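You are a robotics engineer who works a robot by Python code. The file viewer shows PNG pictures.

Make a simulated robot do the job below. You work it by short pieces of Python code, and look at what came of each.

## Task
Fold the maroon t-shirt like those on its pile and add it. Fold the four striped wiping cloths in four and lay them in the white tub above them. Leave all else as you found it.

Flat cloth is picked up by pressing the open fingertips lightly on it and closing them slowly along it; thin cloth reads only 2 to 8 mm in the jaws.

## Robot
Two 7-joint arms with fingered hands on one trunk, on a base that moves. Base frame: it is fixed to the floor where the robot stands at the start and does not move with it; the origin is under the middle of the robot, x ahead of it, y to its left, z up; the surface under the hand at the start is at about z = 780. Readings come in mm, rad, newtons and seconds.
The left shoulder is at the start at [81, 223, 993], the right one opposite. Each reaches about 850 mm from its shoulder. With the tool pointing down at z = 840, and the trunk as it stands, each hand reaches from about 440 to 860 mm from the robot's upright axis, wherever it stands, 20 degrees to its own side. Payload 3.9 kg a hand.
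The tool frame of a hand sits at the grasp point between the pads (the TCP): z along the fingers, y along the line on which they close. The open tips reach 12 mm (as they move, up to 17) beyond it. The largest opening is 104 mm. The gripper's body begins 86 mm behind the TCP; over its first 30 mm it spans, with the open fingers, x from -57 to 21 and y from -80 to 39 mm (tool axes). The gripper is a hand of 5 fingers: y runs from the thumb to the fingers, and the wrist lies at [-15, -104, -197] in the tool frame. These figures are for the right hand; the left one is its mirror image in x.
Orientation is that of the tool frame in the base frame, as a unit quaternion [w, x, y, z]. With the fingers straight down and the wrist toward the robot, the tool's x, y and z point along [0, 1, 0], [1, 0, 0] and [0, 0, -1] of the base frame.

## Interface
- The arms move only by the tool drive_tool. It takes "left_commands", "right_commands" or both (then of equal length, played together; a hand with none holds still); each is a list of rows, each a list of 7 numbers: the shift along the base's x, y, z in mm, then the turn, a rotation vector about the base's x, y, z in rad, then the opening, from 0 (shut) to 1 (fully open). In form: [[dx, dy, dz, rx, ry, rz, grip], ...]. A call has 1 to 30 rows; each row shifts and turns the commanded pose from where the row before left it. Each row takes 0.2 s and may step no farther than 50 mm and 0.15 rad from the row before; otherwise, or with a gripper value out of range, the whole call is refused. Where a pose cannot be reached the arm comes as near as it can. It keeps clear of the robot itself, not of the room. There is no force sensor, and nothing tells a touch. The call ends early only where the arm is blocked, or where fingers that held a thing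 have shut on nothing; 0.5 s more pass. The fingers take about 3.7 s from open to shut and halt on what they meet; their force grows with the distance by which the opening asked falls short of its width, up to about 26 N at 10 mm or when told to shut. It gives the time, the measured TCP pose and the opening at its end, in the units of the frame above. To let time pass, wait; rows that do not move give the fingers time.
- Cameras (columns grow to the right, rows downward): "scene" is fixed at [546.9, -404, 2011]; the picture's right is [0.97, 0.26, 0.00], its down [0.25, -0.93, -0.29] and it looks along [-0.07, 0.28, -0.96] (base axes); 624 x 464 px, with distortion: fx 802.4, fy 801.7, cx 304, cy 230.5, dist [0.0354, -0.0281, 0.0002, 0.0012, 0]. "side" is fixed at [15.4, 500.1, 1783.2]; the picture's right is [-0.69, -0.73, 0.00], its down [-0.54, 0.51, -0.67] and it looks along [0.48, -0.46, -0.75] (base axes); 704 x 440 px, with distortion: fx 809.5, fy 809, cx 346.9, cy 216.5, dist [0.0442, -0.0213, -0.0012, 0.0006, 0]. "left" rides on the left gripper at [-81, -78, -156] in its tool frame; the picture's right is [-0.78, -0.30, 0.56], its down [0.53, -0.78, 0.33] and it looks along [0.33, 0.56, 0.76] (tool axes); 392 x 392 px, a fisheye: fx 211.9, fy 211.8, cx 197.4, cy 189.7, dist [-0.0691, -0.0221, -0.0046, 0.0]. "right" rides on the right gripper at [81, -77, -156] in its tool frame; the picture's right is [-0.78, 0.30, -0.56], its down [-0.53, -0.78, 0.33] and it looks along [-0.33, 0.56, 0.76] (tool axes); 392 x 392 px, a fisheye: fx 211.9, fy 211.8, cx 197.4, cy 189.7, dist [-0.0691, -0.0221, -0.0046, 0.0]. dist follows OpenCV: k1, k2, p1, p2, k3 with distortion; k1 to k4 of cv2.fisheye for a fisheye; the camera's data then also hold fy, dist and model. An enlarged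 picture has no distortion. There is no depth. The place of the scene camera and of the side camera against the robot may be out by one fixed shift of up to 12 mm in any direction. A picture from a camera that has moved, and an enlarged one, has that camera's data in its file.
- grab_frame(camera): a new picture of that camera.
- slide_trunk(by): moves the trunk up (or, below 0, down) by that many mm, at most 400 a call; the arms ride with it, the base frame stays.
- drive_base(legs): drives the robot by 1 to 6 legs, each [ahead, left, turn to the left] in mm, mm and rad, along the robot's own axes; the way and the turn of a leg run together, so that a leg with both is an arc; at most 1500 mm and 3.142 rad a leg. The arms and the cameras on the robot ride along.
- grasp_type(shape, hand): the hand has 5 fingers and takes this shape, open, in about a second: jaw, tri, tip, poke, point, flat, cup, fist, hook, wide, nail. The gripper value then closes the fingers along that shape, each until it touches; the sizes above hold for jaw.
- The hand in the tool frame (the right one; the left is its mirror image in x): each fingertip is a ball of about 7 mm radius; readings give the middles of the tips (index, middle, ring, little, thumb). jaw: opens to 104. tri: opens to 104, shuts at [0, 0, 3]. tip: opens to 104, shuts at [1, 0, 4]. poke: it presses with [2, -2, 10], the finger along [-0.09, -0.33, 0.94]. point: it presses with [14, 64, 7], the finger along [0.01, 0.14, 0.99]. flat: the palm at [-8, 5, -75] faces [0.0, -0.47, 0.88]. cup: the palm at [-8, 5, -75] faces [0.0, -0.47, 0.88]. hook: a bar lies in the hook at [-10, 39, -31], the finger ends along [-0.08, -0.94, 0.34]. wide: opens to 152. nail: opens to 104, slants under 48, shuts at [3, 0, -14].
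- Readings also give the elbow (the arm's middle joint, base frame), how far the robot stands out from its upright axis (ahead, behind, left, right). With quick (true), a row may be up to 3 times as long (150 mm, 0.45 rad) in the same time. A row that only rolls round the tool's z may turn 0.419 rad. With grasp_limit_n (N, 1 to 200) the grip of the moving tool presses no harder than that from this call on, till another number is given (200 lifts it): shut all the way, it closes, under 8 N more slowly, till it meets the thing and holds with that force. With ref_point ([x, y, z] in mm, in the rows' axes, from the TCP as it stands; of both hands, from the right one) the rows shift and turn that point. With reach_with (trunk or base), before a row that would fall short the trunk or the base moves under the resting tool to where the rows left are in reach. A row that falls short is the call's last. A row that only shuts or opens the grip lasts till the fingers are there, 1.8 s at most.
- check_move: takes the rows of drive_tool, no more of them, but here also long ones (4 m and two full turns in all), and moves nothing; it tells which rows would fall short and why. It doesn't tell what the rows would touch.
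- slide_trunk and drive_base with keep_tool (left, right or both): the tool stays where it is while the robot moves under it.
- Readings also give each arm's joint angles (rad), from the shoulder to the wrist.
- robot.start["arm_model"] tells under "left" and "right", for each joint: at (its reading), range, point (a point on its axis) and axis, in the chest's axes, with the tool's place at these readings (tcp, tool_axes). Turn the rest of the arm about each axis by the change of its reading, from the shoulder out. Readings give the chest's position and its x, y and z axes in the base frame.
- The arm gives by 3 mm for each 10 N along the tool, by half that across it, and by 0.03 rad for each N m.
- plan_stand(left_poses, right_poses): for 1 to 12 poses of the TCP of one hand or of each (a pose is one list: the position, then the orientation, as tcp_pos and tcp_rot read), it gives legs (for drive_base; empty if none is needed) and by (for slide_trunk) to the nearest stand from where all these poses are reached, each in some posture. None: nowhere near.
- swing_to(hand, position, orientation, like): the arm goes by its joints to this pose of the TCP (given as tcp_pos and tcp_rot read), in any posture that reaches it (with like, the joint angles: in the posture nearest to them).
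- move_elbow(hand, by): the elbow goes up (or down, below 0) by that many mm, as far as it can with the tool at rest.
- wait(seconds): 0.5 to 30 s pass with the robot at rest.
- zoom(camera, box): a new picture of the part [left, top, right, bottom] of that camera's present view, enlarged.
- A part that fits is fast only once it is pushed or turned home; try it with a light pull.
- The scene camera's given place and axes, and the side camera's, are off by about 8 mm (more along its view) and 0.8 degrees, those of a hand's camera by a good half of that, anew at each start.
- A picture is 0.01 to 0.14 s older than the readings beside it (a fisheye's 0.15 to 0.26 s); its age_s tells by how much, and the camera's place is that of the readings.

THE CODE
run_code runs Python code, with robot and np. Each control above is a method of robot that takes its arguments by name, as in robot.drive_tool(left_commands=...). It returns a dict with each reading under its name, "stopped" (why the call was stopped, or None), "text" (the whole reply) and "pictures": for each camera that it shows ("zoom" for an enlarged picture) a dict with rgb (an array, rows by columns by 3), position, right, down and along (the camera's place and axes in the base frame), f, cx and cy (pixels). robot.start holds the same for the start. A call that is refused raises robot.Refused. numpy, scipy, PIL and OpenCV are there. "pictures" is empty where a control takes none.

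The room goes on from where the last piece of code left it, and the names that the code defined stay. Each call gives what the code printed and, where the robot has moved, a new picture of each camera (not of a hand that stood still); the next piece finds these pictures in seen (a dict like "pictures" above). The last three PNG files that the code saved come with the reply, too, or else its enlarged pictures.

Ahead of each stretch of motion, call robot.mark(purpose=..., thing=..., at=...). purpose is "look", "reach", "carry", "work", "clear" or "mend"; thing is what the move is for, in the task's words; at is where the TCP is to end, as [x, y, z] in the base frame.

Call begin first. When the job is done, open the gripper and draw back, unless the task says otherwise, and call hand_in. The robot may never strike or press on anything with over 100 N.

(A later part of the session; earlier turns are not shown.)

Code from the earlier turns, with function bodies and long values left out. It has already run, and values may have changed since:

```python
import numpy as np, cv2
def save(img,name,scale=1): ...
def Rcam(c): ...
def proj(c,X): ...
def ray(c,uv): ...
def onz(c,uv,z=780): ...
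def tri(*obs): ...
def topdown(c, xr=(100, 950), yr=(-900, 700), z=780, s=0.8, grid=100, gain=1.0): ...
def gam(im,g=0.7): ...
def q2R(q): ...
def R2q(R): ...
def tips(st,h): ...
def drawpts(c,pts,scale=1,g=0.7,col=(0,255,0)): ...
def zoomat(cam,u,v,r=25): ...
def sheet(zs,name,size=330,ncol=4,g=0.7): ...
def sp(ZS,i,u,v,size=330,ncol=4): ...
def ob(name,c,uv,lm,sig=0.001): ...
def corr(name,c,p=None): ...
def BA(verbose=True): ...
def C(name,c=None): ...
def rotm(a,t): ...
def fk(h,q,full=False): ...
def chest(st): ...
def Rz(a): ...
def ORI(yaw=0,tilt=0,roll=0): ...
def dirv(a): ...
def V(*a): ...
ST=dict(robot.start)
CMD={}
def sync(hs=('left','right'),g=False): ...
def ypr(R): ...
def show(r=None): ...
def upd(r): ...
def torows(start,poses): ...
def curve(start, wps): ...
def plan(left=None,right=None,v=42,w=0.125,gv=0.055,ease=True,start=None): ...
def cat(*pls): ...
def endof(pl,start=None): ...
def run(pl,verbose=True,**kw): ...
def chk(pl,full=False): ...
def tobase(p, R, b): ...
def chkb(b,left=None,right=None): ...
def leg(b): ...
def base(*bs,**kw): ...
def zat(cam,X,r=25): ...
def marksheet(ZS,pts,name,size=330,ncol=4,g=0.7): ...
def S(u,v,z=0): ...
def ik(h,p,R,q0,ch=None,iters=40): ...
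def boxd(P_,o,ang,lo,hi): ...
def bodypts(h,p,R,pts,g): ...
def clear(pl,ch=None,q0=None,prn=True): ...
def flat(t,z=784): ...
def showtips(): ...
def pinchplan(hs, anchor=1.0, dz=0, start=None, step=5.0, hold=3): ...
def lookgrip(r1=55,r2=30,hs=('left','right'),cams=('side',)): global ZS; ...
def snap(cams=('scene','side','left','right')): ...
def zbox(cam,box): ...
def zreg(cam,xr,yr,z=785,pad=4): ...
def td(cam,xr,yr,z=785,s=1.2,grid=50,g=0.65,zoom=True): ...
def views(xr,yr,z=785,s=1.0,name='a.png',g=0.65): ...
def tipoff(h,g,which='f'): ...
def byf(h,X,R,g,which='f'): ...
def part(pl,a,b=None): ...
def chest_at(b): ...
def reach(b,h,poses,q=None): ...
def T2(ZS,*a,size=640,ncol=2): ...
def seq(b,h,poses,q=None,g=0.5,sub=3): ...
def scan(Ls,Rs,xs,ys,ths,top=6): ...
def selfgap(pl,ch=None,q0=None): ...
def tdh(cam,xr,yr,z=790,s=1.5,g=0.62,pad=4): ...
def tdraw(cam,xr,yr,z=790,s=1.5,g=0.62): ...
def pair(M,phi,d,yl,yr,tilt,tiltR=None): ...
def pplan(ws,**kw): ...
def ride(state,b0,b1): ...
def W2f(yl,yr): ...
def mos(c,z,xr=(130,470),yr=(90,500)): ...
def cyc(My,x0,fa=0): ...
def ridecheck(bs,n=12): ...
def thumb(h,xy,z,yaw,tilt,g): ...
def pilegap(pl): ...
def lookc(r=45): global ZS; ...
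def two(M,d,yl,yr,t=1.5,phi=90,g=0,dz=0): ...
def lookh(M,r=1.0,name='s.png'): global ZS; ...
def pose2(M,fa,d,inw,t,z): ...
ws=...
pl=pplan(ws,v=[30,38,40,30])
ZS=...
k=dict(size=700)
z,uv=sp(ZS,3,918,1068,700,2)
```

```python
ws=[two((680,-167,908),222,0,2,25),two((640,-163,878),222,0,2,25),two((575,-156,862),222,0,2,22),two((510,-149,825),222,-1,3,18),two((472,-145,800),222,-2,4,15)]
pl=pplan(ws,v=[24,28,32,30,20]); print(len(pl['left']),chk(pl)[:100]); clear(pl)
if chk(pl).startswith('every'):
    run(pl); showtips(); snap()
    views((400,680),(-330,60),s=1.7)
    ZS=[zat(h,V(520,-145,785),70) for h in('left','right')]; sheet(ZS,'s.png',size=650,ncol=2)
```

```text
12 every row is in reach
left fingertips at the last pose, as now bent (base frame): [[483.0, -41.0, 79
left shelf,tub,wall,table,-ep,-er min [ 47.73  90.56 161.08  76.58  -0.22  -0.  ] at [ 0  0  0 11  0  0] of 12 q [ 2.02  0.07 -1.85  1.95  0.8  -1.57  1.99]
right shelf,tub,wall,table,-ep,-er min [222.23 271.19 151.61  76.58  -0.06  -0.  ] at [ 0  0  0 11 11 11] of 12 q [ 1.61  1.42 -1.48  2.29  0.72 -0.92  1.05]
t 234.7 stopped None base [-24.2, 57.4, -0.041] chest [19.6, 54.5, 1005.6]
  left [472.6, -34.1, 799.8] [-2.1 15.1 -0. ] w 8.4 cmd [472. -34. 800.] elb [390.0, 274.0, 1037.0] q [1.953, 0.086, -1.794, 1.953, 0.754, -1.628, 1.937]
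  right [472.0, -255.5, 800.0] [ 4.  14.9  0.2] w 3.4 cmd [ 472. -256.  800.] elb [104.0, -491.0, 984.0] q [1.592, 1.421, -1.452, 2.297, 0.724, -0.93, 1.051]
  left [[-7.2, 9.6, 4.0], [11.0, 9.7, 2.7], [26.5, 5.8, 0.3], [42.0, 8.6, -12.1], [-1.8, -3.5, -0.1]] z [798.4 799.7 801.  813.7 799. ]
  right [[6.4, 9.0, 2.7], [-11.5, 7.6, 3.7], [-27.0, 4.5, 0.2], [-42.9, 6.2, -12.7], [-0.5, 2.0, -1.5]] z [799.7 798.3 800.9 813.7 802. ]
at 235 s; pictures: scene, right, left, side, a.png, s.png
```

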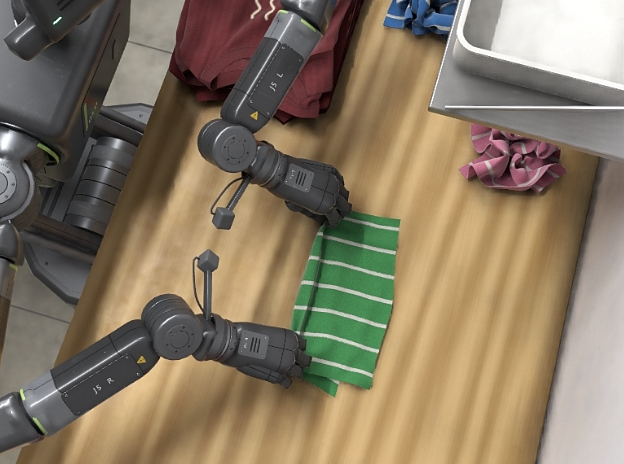

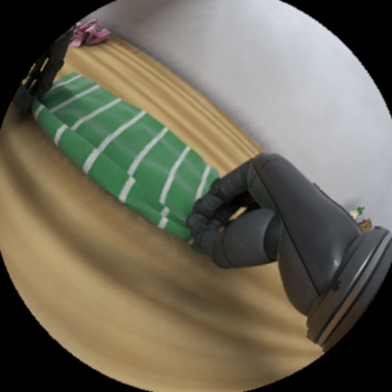

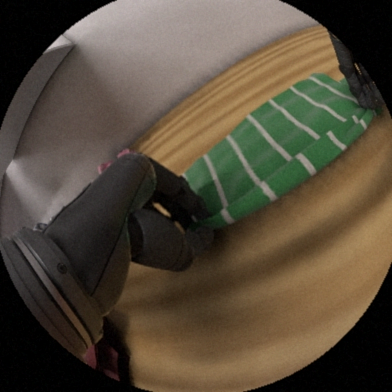

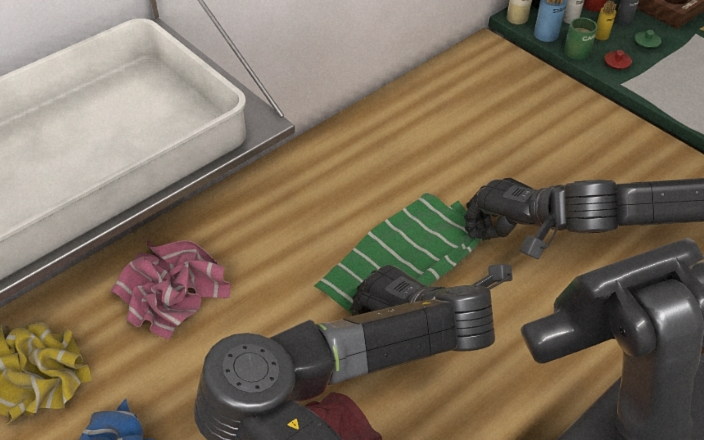

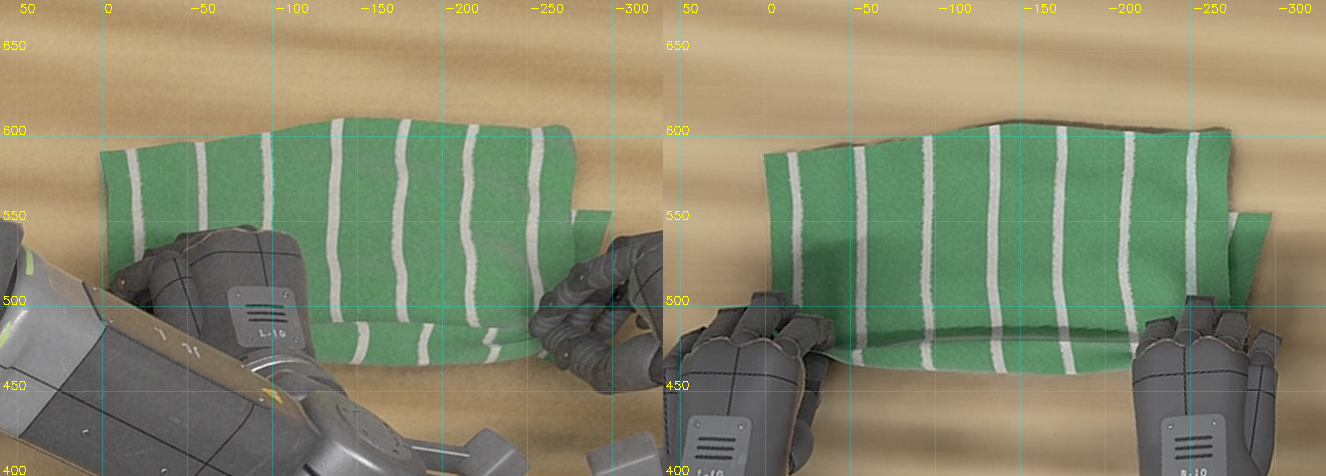

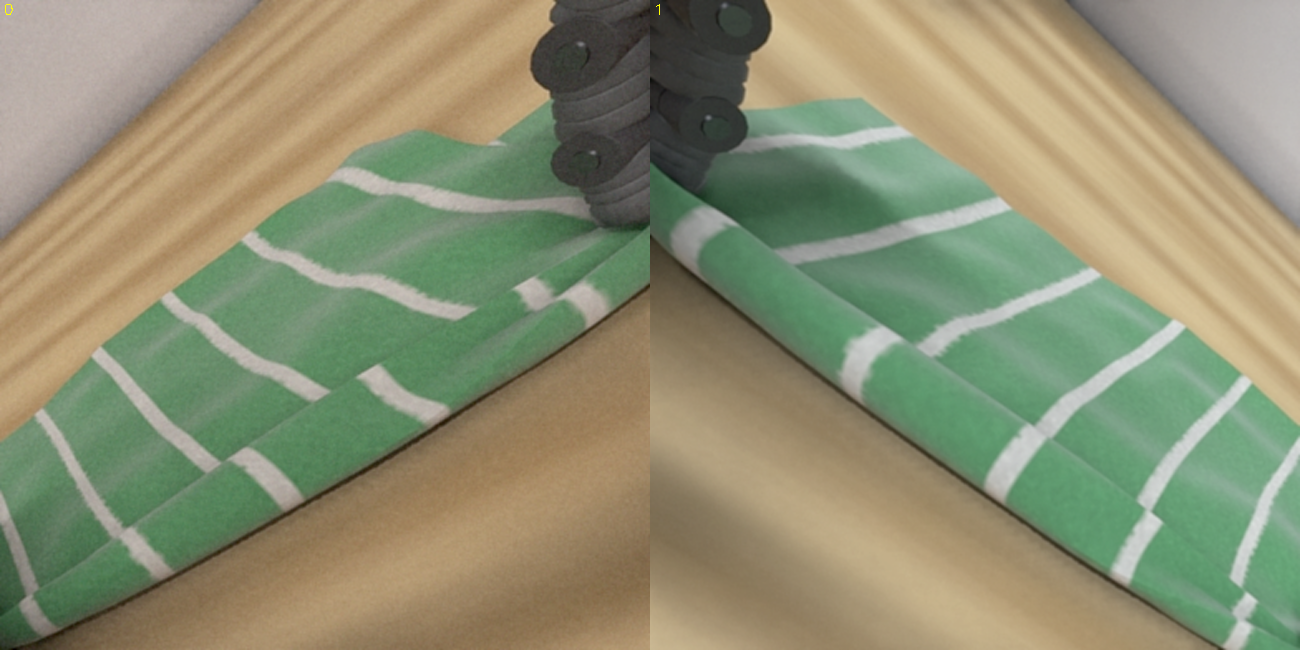

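```python
robot.mark(purpose='clear',thing='green striped cloth',at=[450,-145,855])
l,r=CMD['left'],CMD['right']
p1=plan(left=[(l[0]+V(-12,0,1),None,0.2)],right=[(r[0]+V(-12,0,1),None,0.2)],gv=0.055,ease=False)
p2=pplan([two((450,-145,825),222,-6,8,13,g=0.32),two((452,-145,858),222,-14,16,10,g=0.42)],v=18,start=endof(p1),ease=False)
pl=cat(p1,p2); print(chk(pl)[:100]); clear(pl)
if chk(pl).startswith('every'):
    run(pl); showtips(); snap()
    views((410,660),(-330,40),s=1.8)
    ZS=[zat(h,V(520,-145,785),75) for h in('left','right')]; sheet(ZS,'s.png',size=650,ncol=2)
```

```text
every row is in reach
left fingertips at the last pose, as now bent (base frame): [[461.0, -43.0, 85
left shelf,tub,wall,table,-ep,-er min [148.39 161.64 368.02  76.83  -0.1   -0.  ] at [6 7 8 0 4 4] of 9 q [ 2.05  0.2  -1.65  2.02  0.94 -1.5   1.68]
right shelf,tub,wall,table,-ep,-er min [332.25 380.18 358.37  76.83  -0.01  -0.  ] at [8 8 8 0 3 0] of 9 q [ 1.74  1.47 -1.35  2.24  1.25 -0.96  0.56]
t 236.9 stopped None base [-24.2, 57.4, -0.041] chest [19.1, 54.6, 1006.4]
  left [453.0, -33.9, 857.6] [-14.    9.9  -0.2] w 41.2 cmd [452. -34. 858.] elb [383.0, 312.0, 1069.0] q [2.04, 0.201, -1.648, 2.021, 0.935, -1.499, 1.681]
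  right [451.6, -255.5, 858.0] [15.9  9.9 -0.2] w 41.9 cmd [ 452. -256.  858.] elb [88.0, -493.0, 997.0] q [1.723, 1.47, -1.328, 2.246, 1.246, -0.972, 0.569]
  left [[-5.8, 28.0, 4.2], [11.2, 29.1, 3.7], [27.1, 29.9, -0.4], [42.6, 31.2, -11.4], [0.3, -28.8, 3.0]] z [858.3 858.9 863.1 874.1 849.7]
  right [[6.2, 28.8, 4.4], [-10.5, 28.8, 4.4], [-28.2, 29.3, -0.4], [-43.0, 32.1, -11.8], [-0.5, -30.4, 2.2]] z [858.6 858.6 863.5 875.3 850.6]
at 237 s; pictures: scene, right, left, side, a.png, s.png
```

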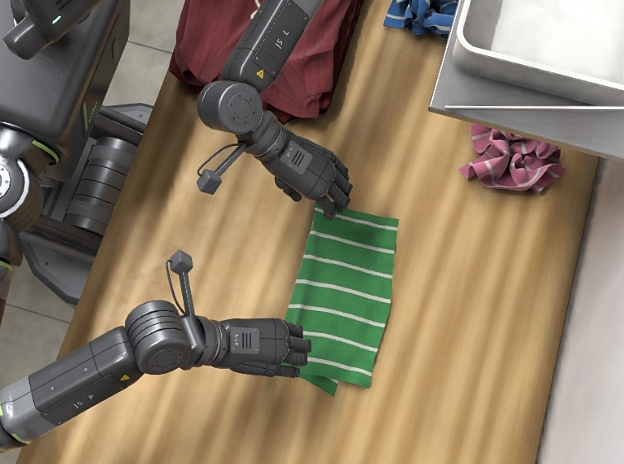

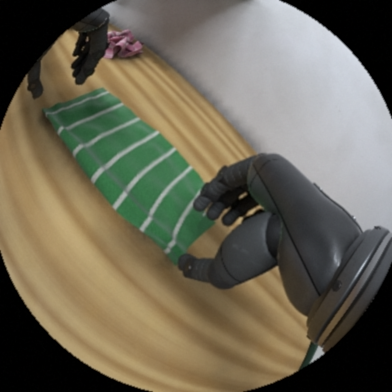

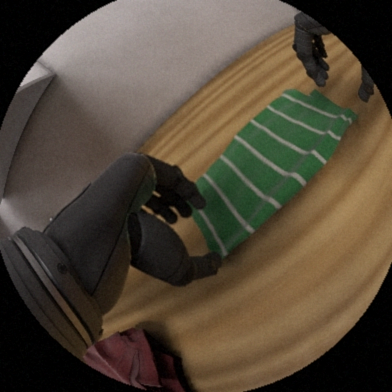

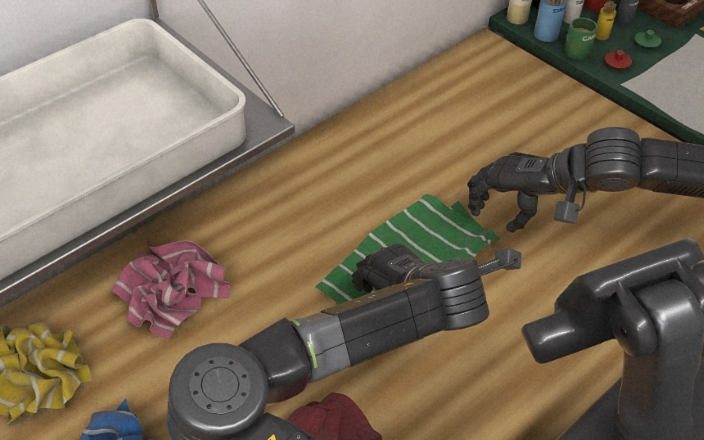

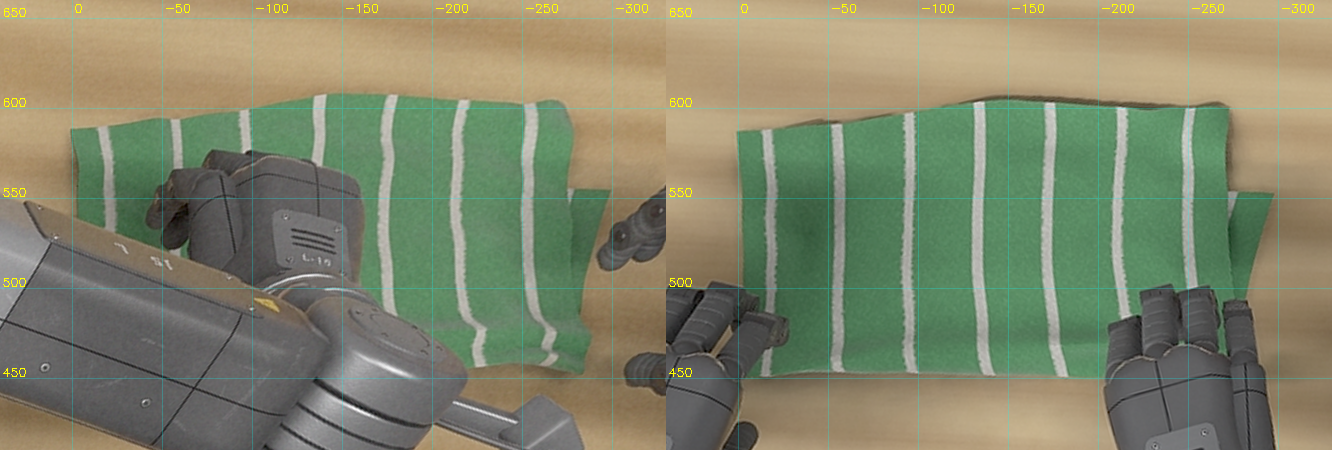

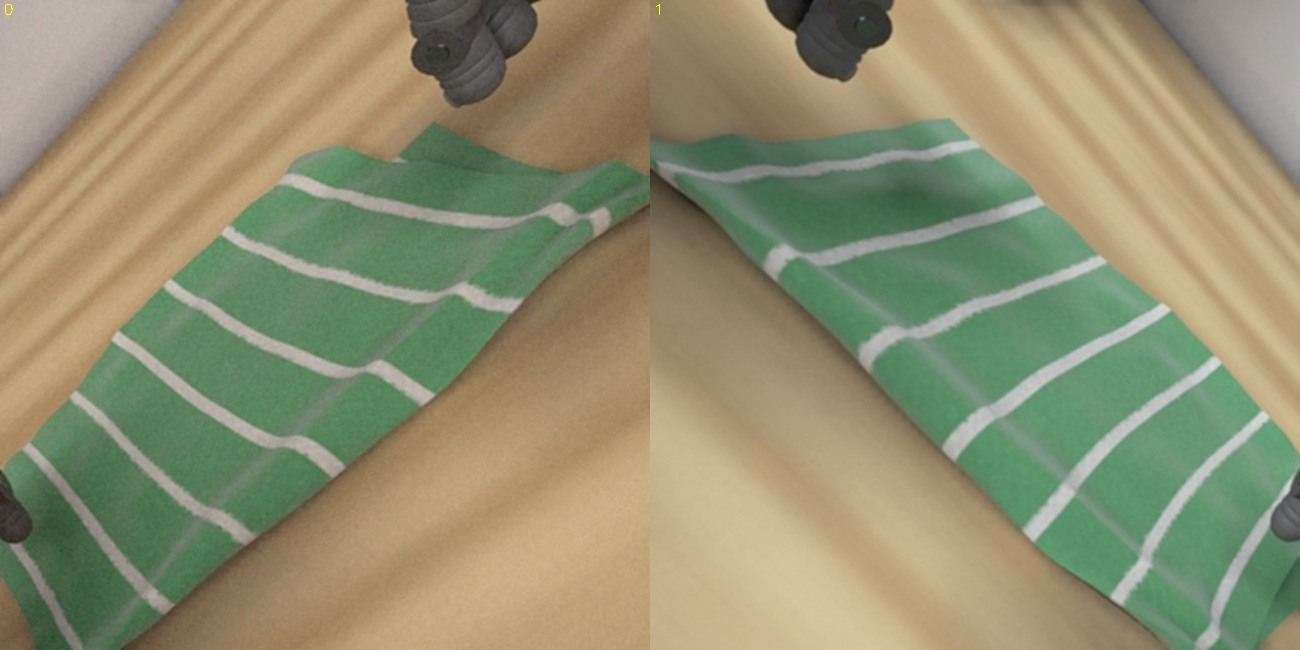

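```python
ZS=[zat('side',V(490,-260,790),30),zat('right',V(485,-255,790),42),zat('left',V(490,-265,790),30),zat('scene',V(510,-260,790),38),zat('left',V(530,-10,785),45),zat('side',V(550,-10,785),32)]
sheet(ZS,'s.png',size=620,ncol=2)
```

```text
at 237 s; pictures: s.png
```

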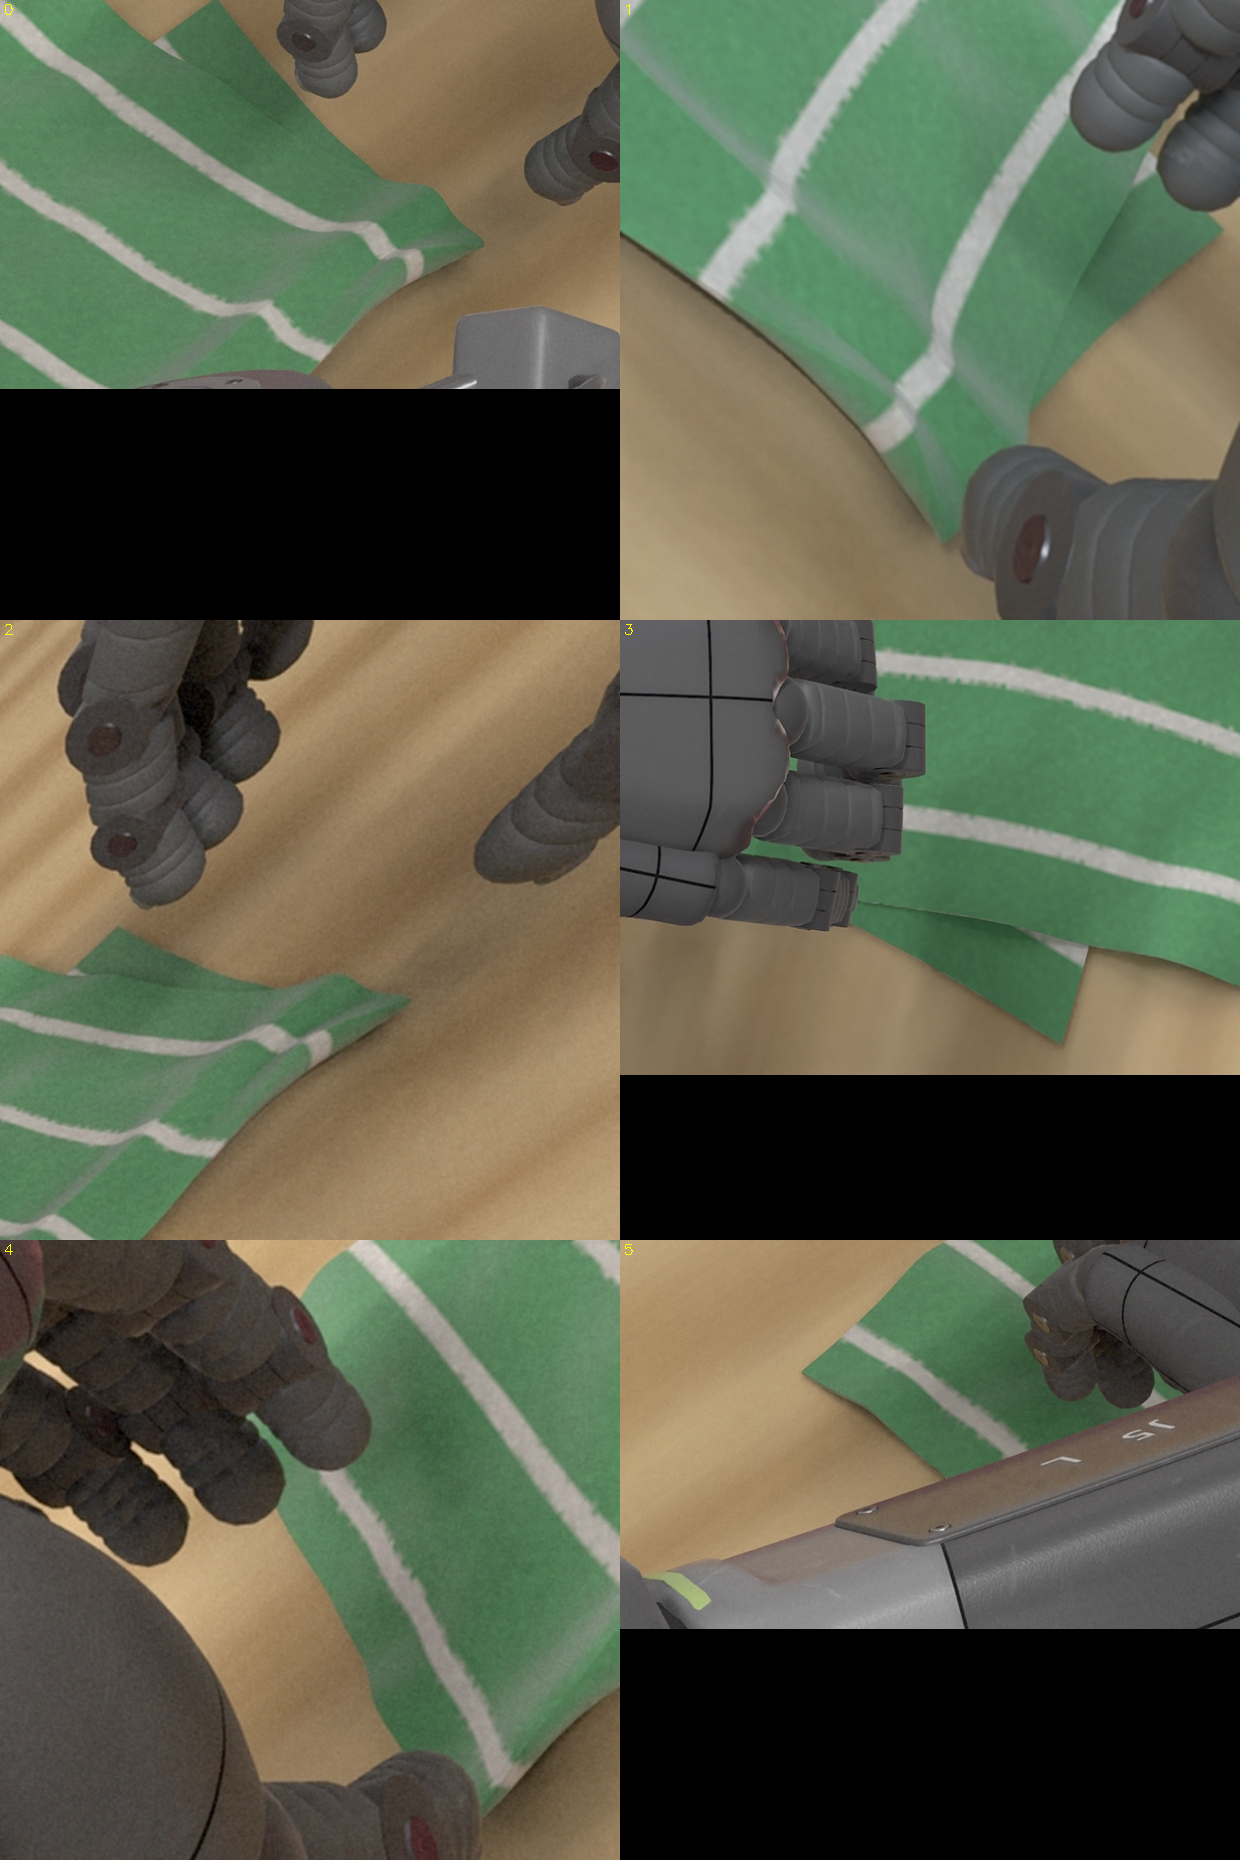

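```python
k=dict(size=620)
print('fold end',T2(ZS,(0,484,243),(1,944,543),(2,410,999),**k))
print('hump s7',T2(ZS,(0,368,228),(1,942,362),(2,268,1030),**k))
print('dip s7',T2(ZS,(0,394,256),(1,907,400),(2,297,1046),**k))
print('loop s7',T2(ZS,(0,414,256),(1,893,420),(2,320,1036),**k))
print('valley s7',T2(ZS,(0,325,224),(1,944,305),(2,205,1048),**k))
print('hump s6',T2(ZS,(0,262,308),(1,780,203),(2,152,1128),**k))
print('edge s6',T2(ZS,(0,326,355),(1,712,290),(2,220,1148),**k))
print('hump edge',T2(ZS,(0,429,186),(2,342,975),**k))
print('BR',T2(ZS,(0,217,1),(1,1222,229),(2,118,927),(3,1062,1045),**k))
```

```text
fold end (array([ 448.3, -280. ,  790. ]), [1.5, 0.6, 1.1])
hump s7 (array([ 470.9, -261.8,  791.7]), [1.6, 0.6, 2.1])
dip s7 (array([ 461.9, -260.9,  789.3]), [1.2, 0.7, 1.8])
loop s7 (array([ 454.9, -259.4,  795.8]), [1.7, 0.6, 1.4])
valley s7 (array([ 482.6, -256.8,  787.7]), [0.4, 0.7, 0.8])
hump s6 (array([ 472.1, -222. ,  791.8]), [1.5, 0.5, 1.8])
edge s6 (array([ 452.3, -223.2,  790.4]), [1.4, 0.4, 1.4])
hump edge (array([ 477.3, -297.7,  775.3]), [1.9, 1.9])
BR (array([ 553. , -299.6,  784.4]), [1.0, 1.3, 1.8, 1.6])
at 237 s; pictures: none, as the robot has not moved
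```

```python
robot.mark(purpose='mend',thing='green striped cloth: even up the first fold',at=[584,-136,815])
g=0.32
PL=V(578.5,-34); PR=V(589,-238)
pl=plan(left=[(V(520,-34,850),ORI(-55,6),0.36),(V(*PL,813),ORI(-88,2),g)],right=[(V(525,-246,850),ORI(56,6),0.36),(V(*PR,813),ORI(90,2),g)],v=34,w=0.135)
print(len(pl['left']),chk(pl)[:100]); clear(pl); print(selfgap(pl))
if chk(pl).startswith('every'):
    run(pl); showtips(); snap()
    ZS=[zat('left',V(*PL,784),50),zat('right',V(*PR,784),50),zat('scene',V(540,-136,785),105),zat('side',V(540,-136,785),110)]
    pts=[np.r_[t[:2],783] for h in('left','right') for t in tips(ST,h)[[0,1,4]]]
    marksheet(ZS,pts,'s.png',size=620,ncol=2)
```

```text
11 every row is in reach
left fingertips at the last pose, as now bent (base frame): [[574.0, -63.0, 81
left shelf,tub,wall,table,-ep,-er min [ 40.9   60.54 219.61 105.91  -0.09  -0.  ] at [ 8  8 10 10  5  5] of 11 q [ 1.79  0.19 -1.49  1.07  1.94 -1.08 -0.71]
right shelf,tub,wall,table,-ep,-er min [303.85 351.52 190.32 105.91  -0.04  -0.  ] at [ 6  6 10 10  9  4] of 11 q [ 1.72  0.69 -1.32  0.89  2.07 -1.56 -1.39]
[ 87. 116. 145. 137. 129. 123. 116. 112. 108. 106. 105.]
t 239.8 stopped None base [-24.2, 57.4, -0.041] chest [21.2, 55.0, 1005.3]
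  left [578.9, -34.1, 812.4] [-88.1   2.2  -0. ] w 32.9 cmd [578.5 -34.  813. ] elb [391.0, 311.0, 987.0] q [1.78, 0.197, -1.459, 1.1, 1.904, -1.089, -0.689]
  right [589.2, -237.7, 813.1] [90.1  2.2 -0. ] w 33.8 cmd [ 589. -238.  813.] elb [301.0, -377.0, 979.0] q [1.73, 0.71, -1.323, 0.927, 2.075, -1.557, -1.379]
  left [[-6.4, 24.2, 4.8], [10.7, 23.5, 4.2], [27.0, 24.7, 0.8], [43.4, 27.1, -11.6], [-0.7, -24.6, 2.2]] z [808.5 809.1 812.5 825.  809.3]
  right [[5.8, 23.2, 3.9], [-10.8, 23.7, 3.6], [-27.3, 25.1, -0.1], [-43.0, 27.5, -11.7], [0.0, -25.0, 3.3]] z [810.1 810.4 814.2 825.8 808.9]
at 240 s; pictures: scene, right, left, side, s.png
```

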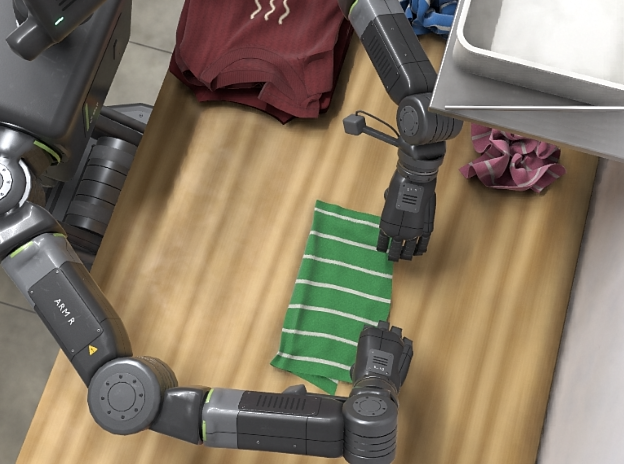

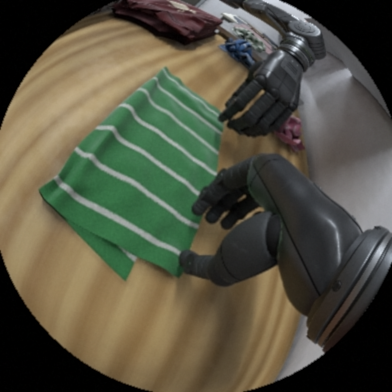

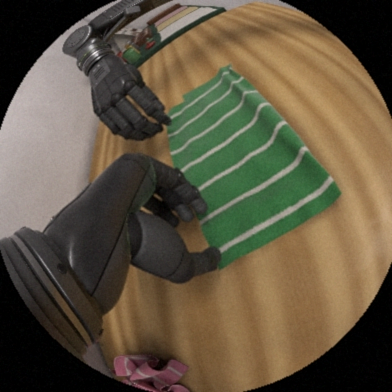

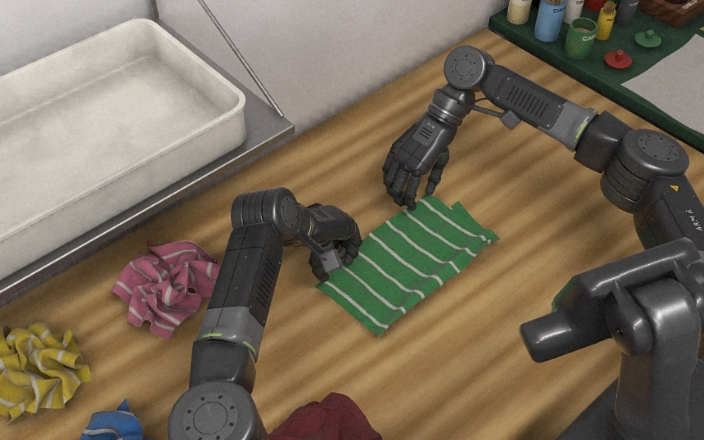

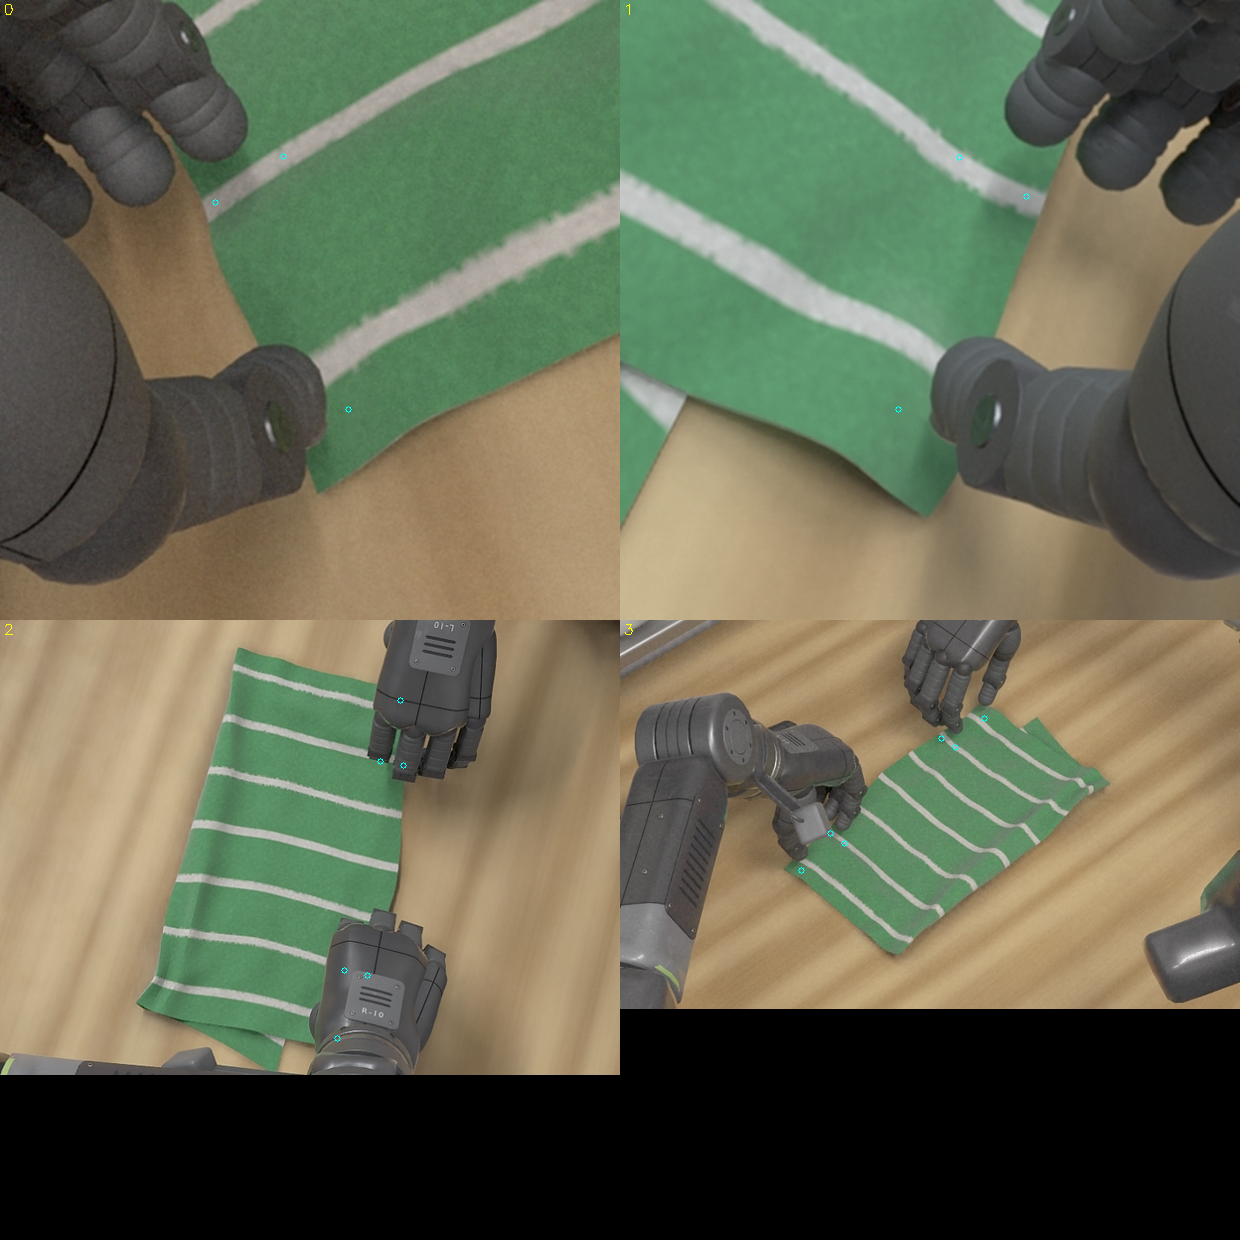

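```python
p1=plan(left=[(V(*PL,798),ORI(-88,2.4)),(V(*PL,790.3),)],right=[(V(*PR,798),ORI(90,2.0)),(V(*PR,790.3),)],v=[15,7],ease=False)
p2=pinchplan(['left','right'],anchor=-1,start=endof(p1),step=4.5,hold=3)
e=endof(p2); p3=plan(left=[(e['left'][0]+V(-14,2,28),)],right=[(e['right'][0]+V(-17,-2,28),)],v=14,ease=False,start=e)
run(cat(p1,p2,p3),grasp_limit_n=15); showtips(); snap()
M=V(545,-136,795)
ZS=[zat('left',ST['left_tcp_pos'],60),zat('right',ST['right_tcp_pos'],60),zat('scene',M,105),zat('side',M,110),zat('right',ST['left_tcp_pos'],35),zat('left',ST['right_tcp_pos'],35)]
sheet(ZS,'s.png',size=600,ncol=2)
```

```text
STOPPED t: 243.9
left_tcp_pos: [565.9, -46.2, 818.3]
left_tcp_rot: [0.019, 1.0, 0.018, 0.0]
left_gripper_width: 0.0
left_shape: jaw
left_fingertips: [[-5.8, 5.0, 4.3], [10.2, 3.7, 4.0], [26.9, 2.3, -0.4], [43.0, 4.3, -13.5], [1.0, -2.9, 1.6]]
left_joint angles: [1.799, 0.194, -1.477, 1.152, 1.895, -1.066, -0.628]
left_elbow: [392.0, 309.0, 992.0]
right_tcp_pos: [571.8, -225.3, 818.5]
right_tcp_rot: [0.0, -0.001, 1.0, 0.019]
right_gripper_width: 0.0
right_shape: jaw
right_fingertips: [[5.7, 6.1, 5.1], [-11.7, 3.9, 4.4], [-27.2, 3.0, -0.3], [-43.3, 5.7, -12.2], [-0.7, -3.5, 2.7]]
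right_joint angles: [1.73, 0.773, -1.33, 1.08, 2.087, -1.51, -1.297]
right_elbow: [287.0, -392.0, 979.0]
left joints allow a turn about the tool's z of: [0.698, -2.618]
right joints allow a turn about the tool's z of: [4.363, -0.698]
trunk travel left (down, up): [-128.0, 263.0]
robot x, y, heading: [-24.2, 57.4, -0.041]
stands out: [670.0, 440.0, 340.0, 510.0]
chest position: [21.4, 55.0, 1005.1]
chest axes: [[0.9684, -0.0361, -0.2467], [0.0376, 0.9993, 0.0014], [0.2465, -0.0106, 0.9691]]
stopped in row 17 (right hand): the held thing left the tool; the commanded pose is now the measured one
t 243.9 stopped stopped in row 17 (right hand): the held thing left the tool; the commanded pose is now the measured one base [-24.2, 57.4, -0.041] chest [21.4, 55.0, 1005.1]
  left [565.9, -46.2, 818.3] [-87.9   2.2  -0. ] w 0.0 cmd [565.9 -46.2 818.3] elb [392.0, 309.0, 992.0] q [1.799, 0.194, -1.477, 1.152, 1.895, -1.066, -0.628]
  right [571.8, -225.3, 818.5] [90.1  2.2 -0. ] w 0.0 cmd [ 571.8 -225.3  818.5] elb [287.0, -392.0, 979.0] q [1.73, 0.773, -1.33, 1.08, 2.087, -1.51, -1.297]
  left [[-5.8, 5.0, 4.3], [10.2, 3.7, 4.0], [26.9, 2.3, -0.4], [43.0, 4.3, -13.5], [1.0, -2.9, 1.6]] z [814.2 814.4 818.8 831.9 816.6]
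  right [[5.7, 6.1, 5.1], [-11.7, 3.9, 4.4], [-27.2, 3.0, -0.3], [-43.3, 5.7, -12.2], [-0.7, -3.5, 2.7]] z [813.6 814.3 818.9 830.9 815.7]
at 244 s; pictures: scene, right, left, side, s.png
```

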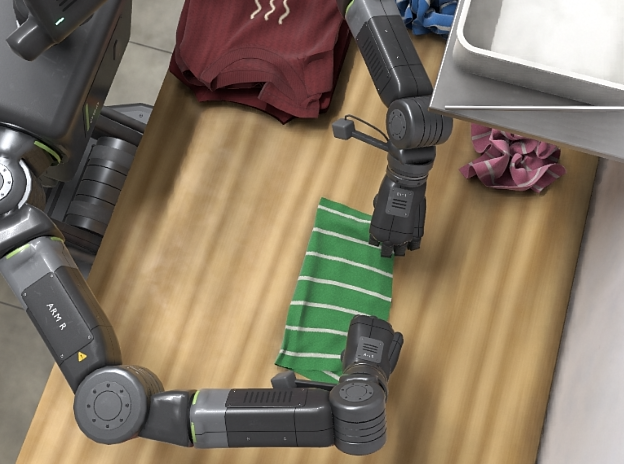

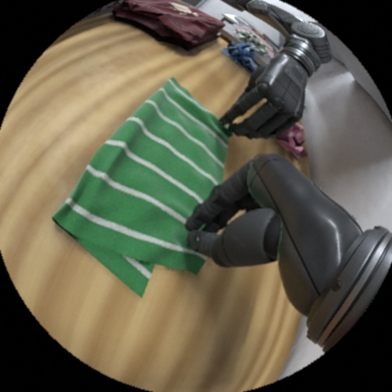

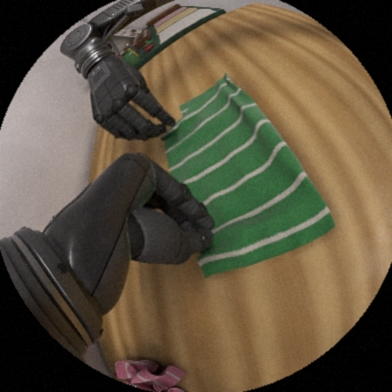

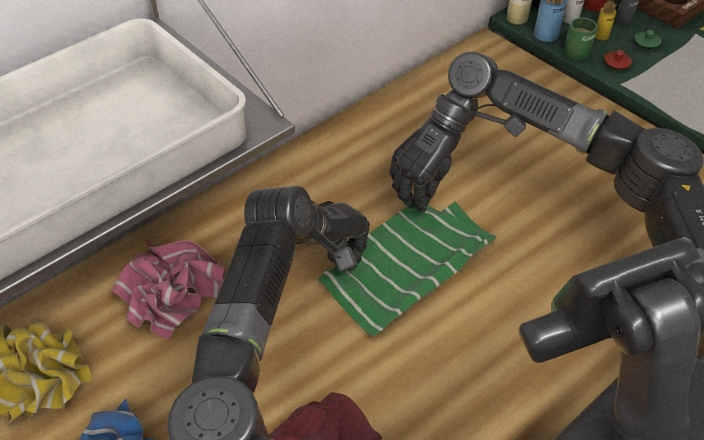

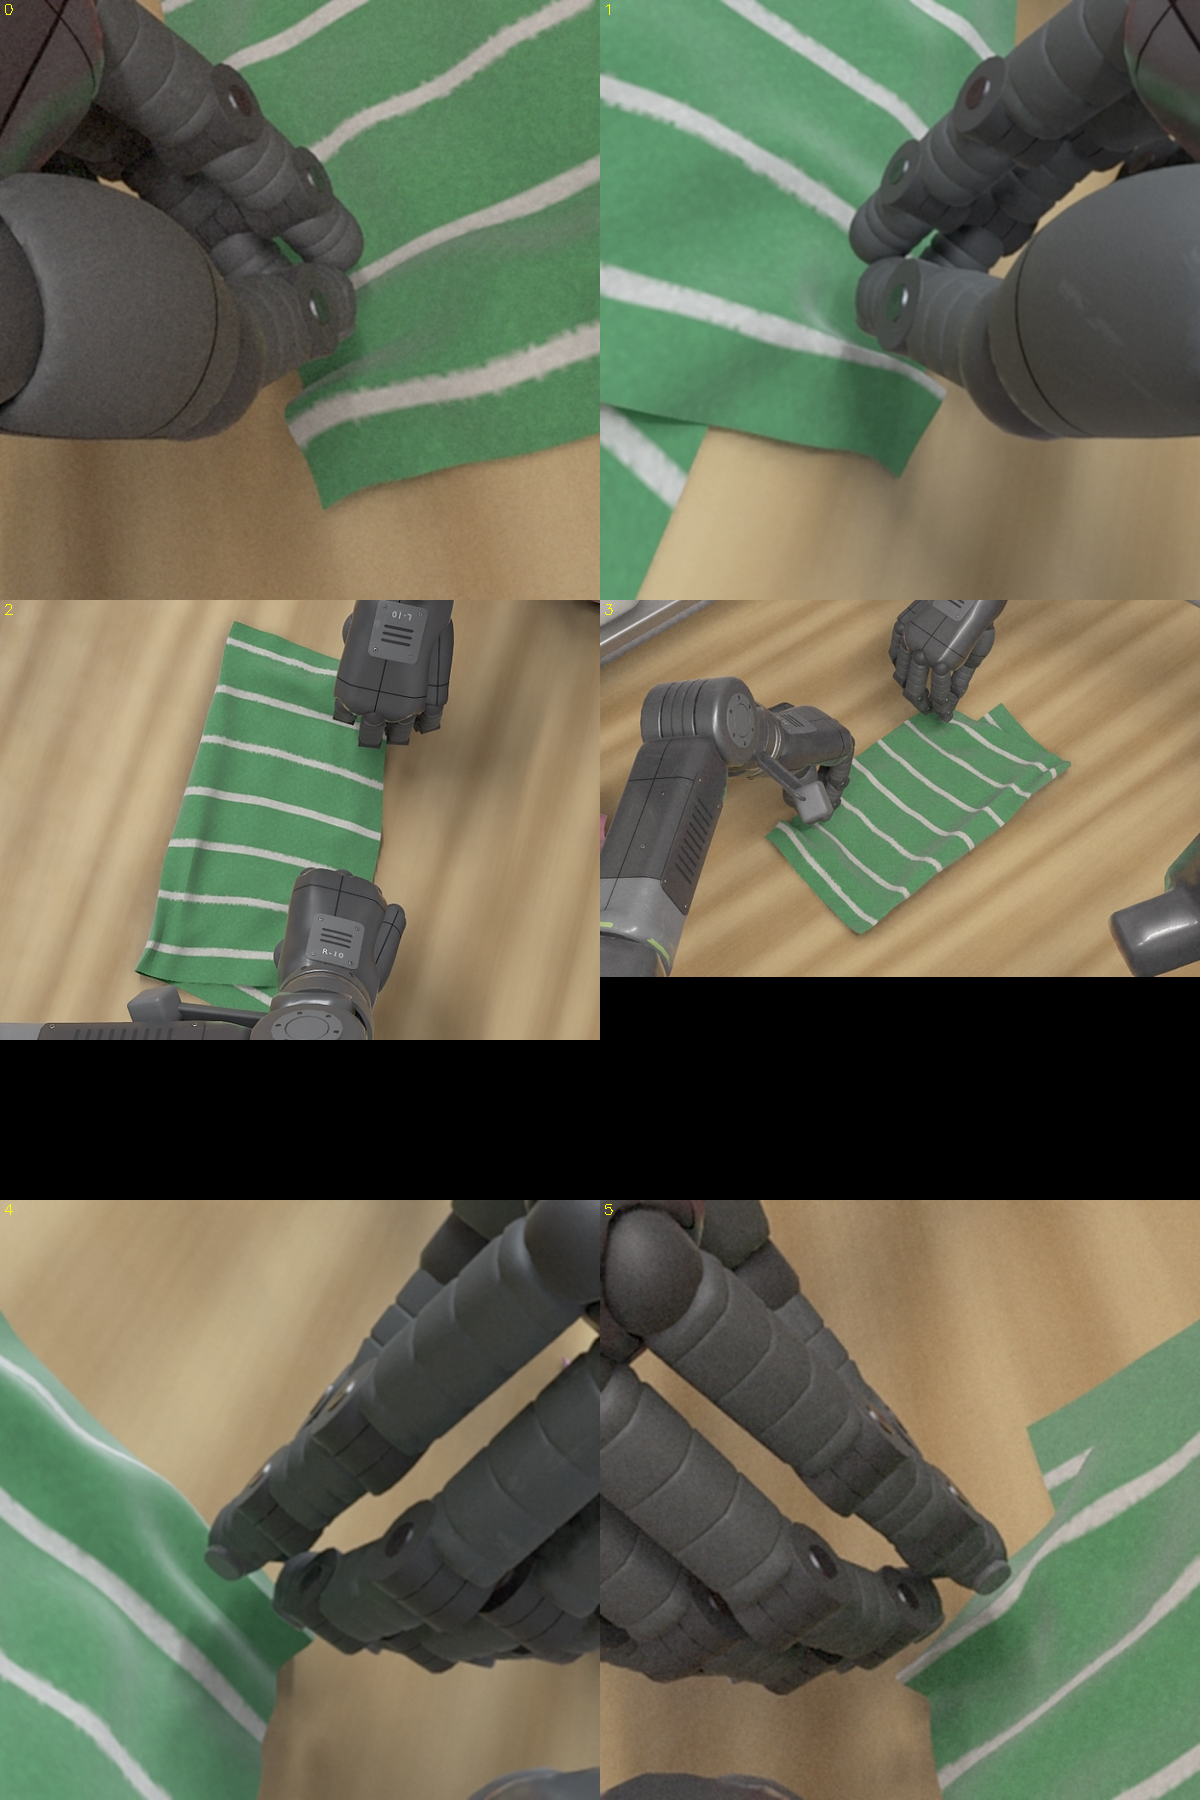

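```python
def P(t,u,v,z=783,size=600,ncol=2):
    zz,uv=sp(ZS,t,u,v,size,ncol); return onz(C(zz['cam'],zz),uv,z).round(1)
print('TL',P(0,324,510),P(3,764,835),'TR',P(1,902,479),'bottom edge',P(1,708,427),'BR',P(3,1003,703))
views((420,640),(-320,30),s=1.9)
```

```text
TL [595.8 -10.  783. ] [599.7 -12.8 783. ] TR [ 606.9 -251.9  783. ] bottom edge [ 558.2 -260.2  783. ] BR [ 557.2 -296.9  783. ]
at 244 s; pictures: a.png
```

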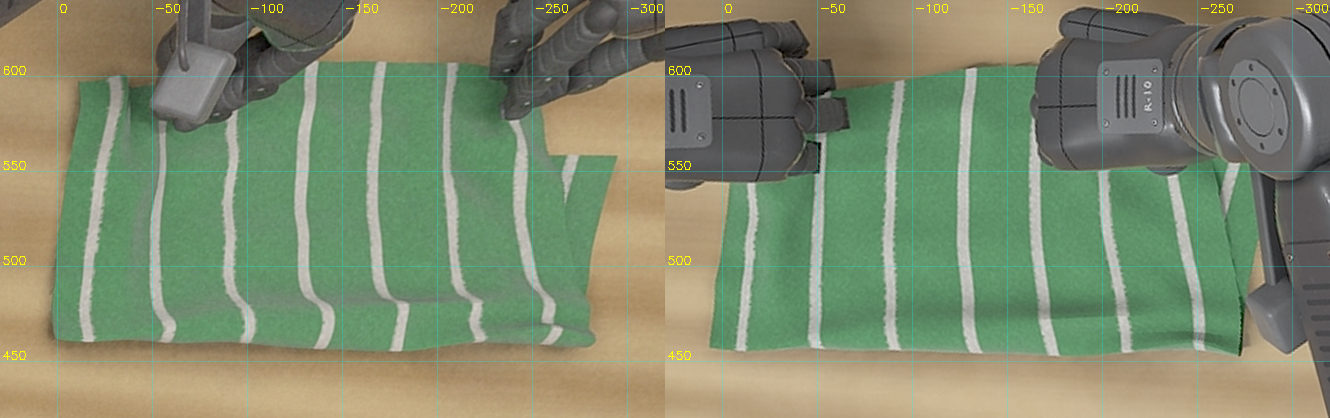

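```python
g=0.45
PL=V(583,-50.5); PR=V(593,-212.5)
p0=plan(left=[(V(*PL,806),ORI(-89,2.4),g)],right=[(V(*PR,806),ORI(90,2.0),g)],v=15,ease=False)
p1=plan(left=[(V(*PL,797),),(V(*PL,790.3),)],right=[(V(*PR,797),),(V(*PR,790.3),)],v=[10,7],ease=False,start=endof(p0))
p2=pinchplan(['left','right'],anchor=-1,start=endof(p1),step=4.5,hold=3,dz=-0.5)
e=endof(p2); p3=plan(left=[(e['left'][0]+V(-8,1,24),)],right=[(e['right'][0]+V(-10,-1,24),)],v=10,ease=False,start=e)
pl=cat(p0,p1,p2); print(chk(pl)[:80],selfgap(pl).min())
run(pl,grasp_limit_n=15); showtips()
ZA=[zat(h,ST[h+'_tcp_pos'],60) for h in('left','right')] if snap() is None else None
if not ST['stopped']: run(p3); showtips(); snap()
M=V(545,-136,795)
ZS=ZA+[zat('left',ST['left_tcp_pos'],60),zat('right',ST['right_tcp_pos'],60),zat('scene',M,105),zat('side',M,110)]
sheet(ZS,'s.png',size=560,ncol=2)
```

```text
every row is in reach
left fingertips at the last pose, as now bent (base frame) 39.0
t 249.4 stopped None base [-24.2, 57.4, -0.041] chest [20.4, 55.3, 1005.2]
  left [583.2, -71.5, 792.4] [-88.9   2.6  -0. ] w 11.2 cmd [583.4 -71.9 789.8] elb [392.0, 270.0, 974.0] q [1.74, 0.073, -1.449, 0.955, 1.888, -1.079, -0.745]
  right [592.7, -191.4, 791.8] [90.   2.3  0. ] w 5.3 cmd [ 593.  -191.1  789.8] elb [309.0, -364.0, 966.0] q [1.684, 0.663, -1.319, 0.995, 2.049, -1.464, -1.309]
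  left [[-6.3, 12.7, 3.1], [11.4, 11.8, 3.1], [27.3, 7.7, 0.2], [41.6, 9.8, -13.4], [-1.1, -3.4, 0.1]] z [789.9 789.8 792.5 806.2 792.1]
  right [[6.0, 9.8, 4.1], [-11.5, 6.3, 1.6], [-26.9, 5.6, 1.3], [-42.5, 7.1, -12.2], [0.1, -1.2, 0.3]] z [788.1 790.5 790.7 804.3 791.5]
t 251.6 stopped None base [-24.2, 57.4, -0.041] chest [21.5, 55.0, 1005.3]
  left [574.7, -71.2, 813.6] [-89.    2.5  -0.1] w 8.1 cmd [575.4 -70.9 813.8] elb [393.0, 278.0, 990.0] q [1.791, 0.098, -1.471, 1.018, 1.916, -1.077, -0.695]
  right [584.1, -192.9, 812.6] [90.1  2.2 -0. ] w 0.0 cmd [ 583.  -192.1  813.8] elb [303.0, -374.0, 977.0] q [1.724, 0.702, -1.337, 1.059, 2.072, -1.473, -1.264]
  left [[-5.9, 12.1, 4.5], [10.9, 9.9, 2.7], [27.0, 6.3, 0.6], [42.4, 8.1, -12.4], [-1.1, -3.4, 0.1]] z [809.7 811.3 813.2 826.2 813.4]
  right [[6.3, 8.5, 4.7], [-10.8, 3.5, 2.4], [-27.5, 1.1, 0.6], [-43.6, 2.4, -11.8], [0.0, -0.1, -0.2]] z [808.2 810.3 812.  824.5 812.8]
at 252 s; pictures: scene, right, left, side, s.png
```

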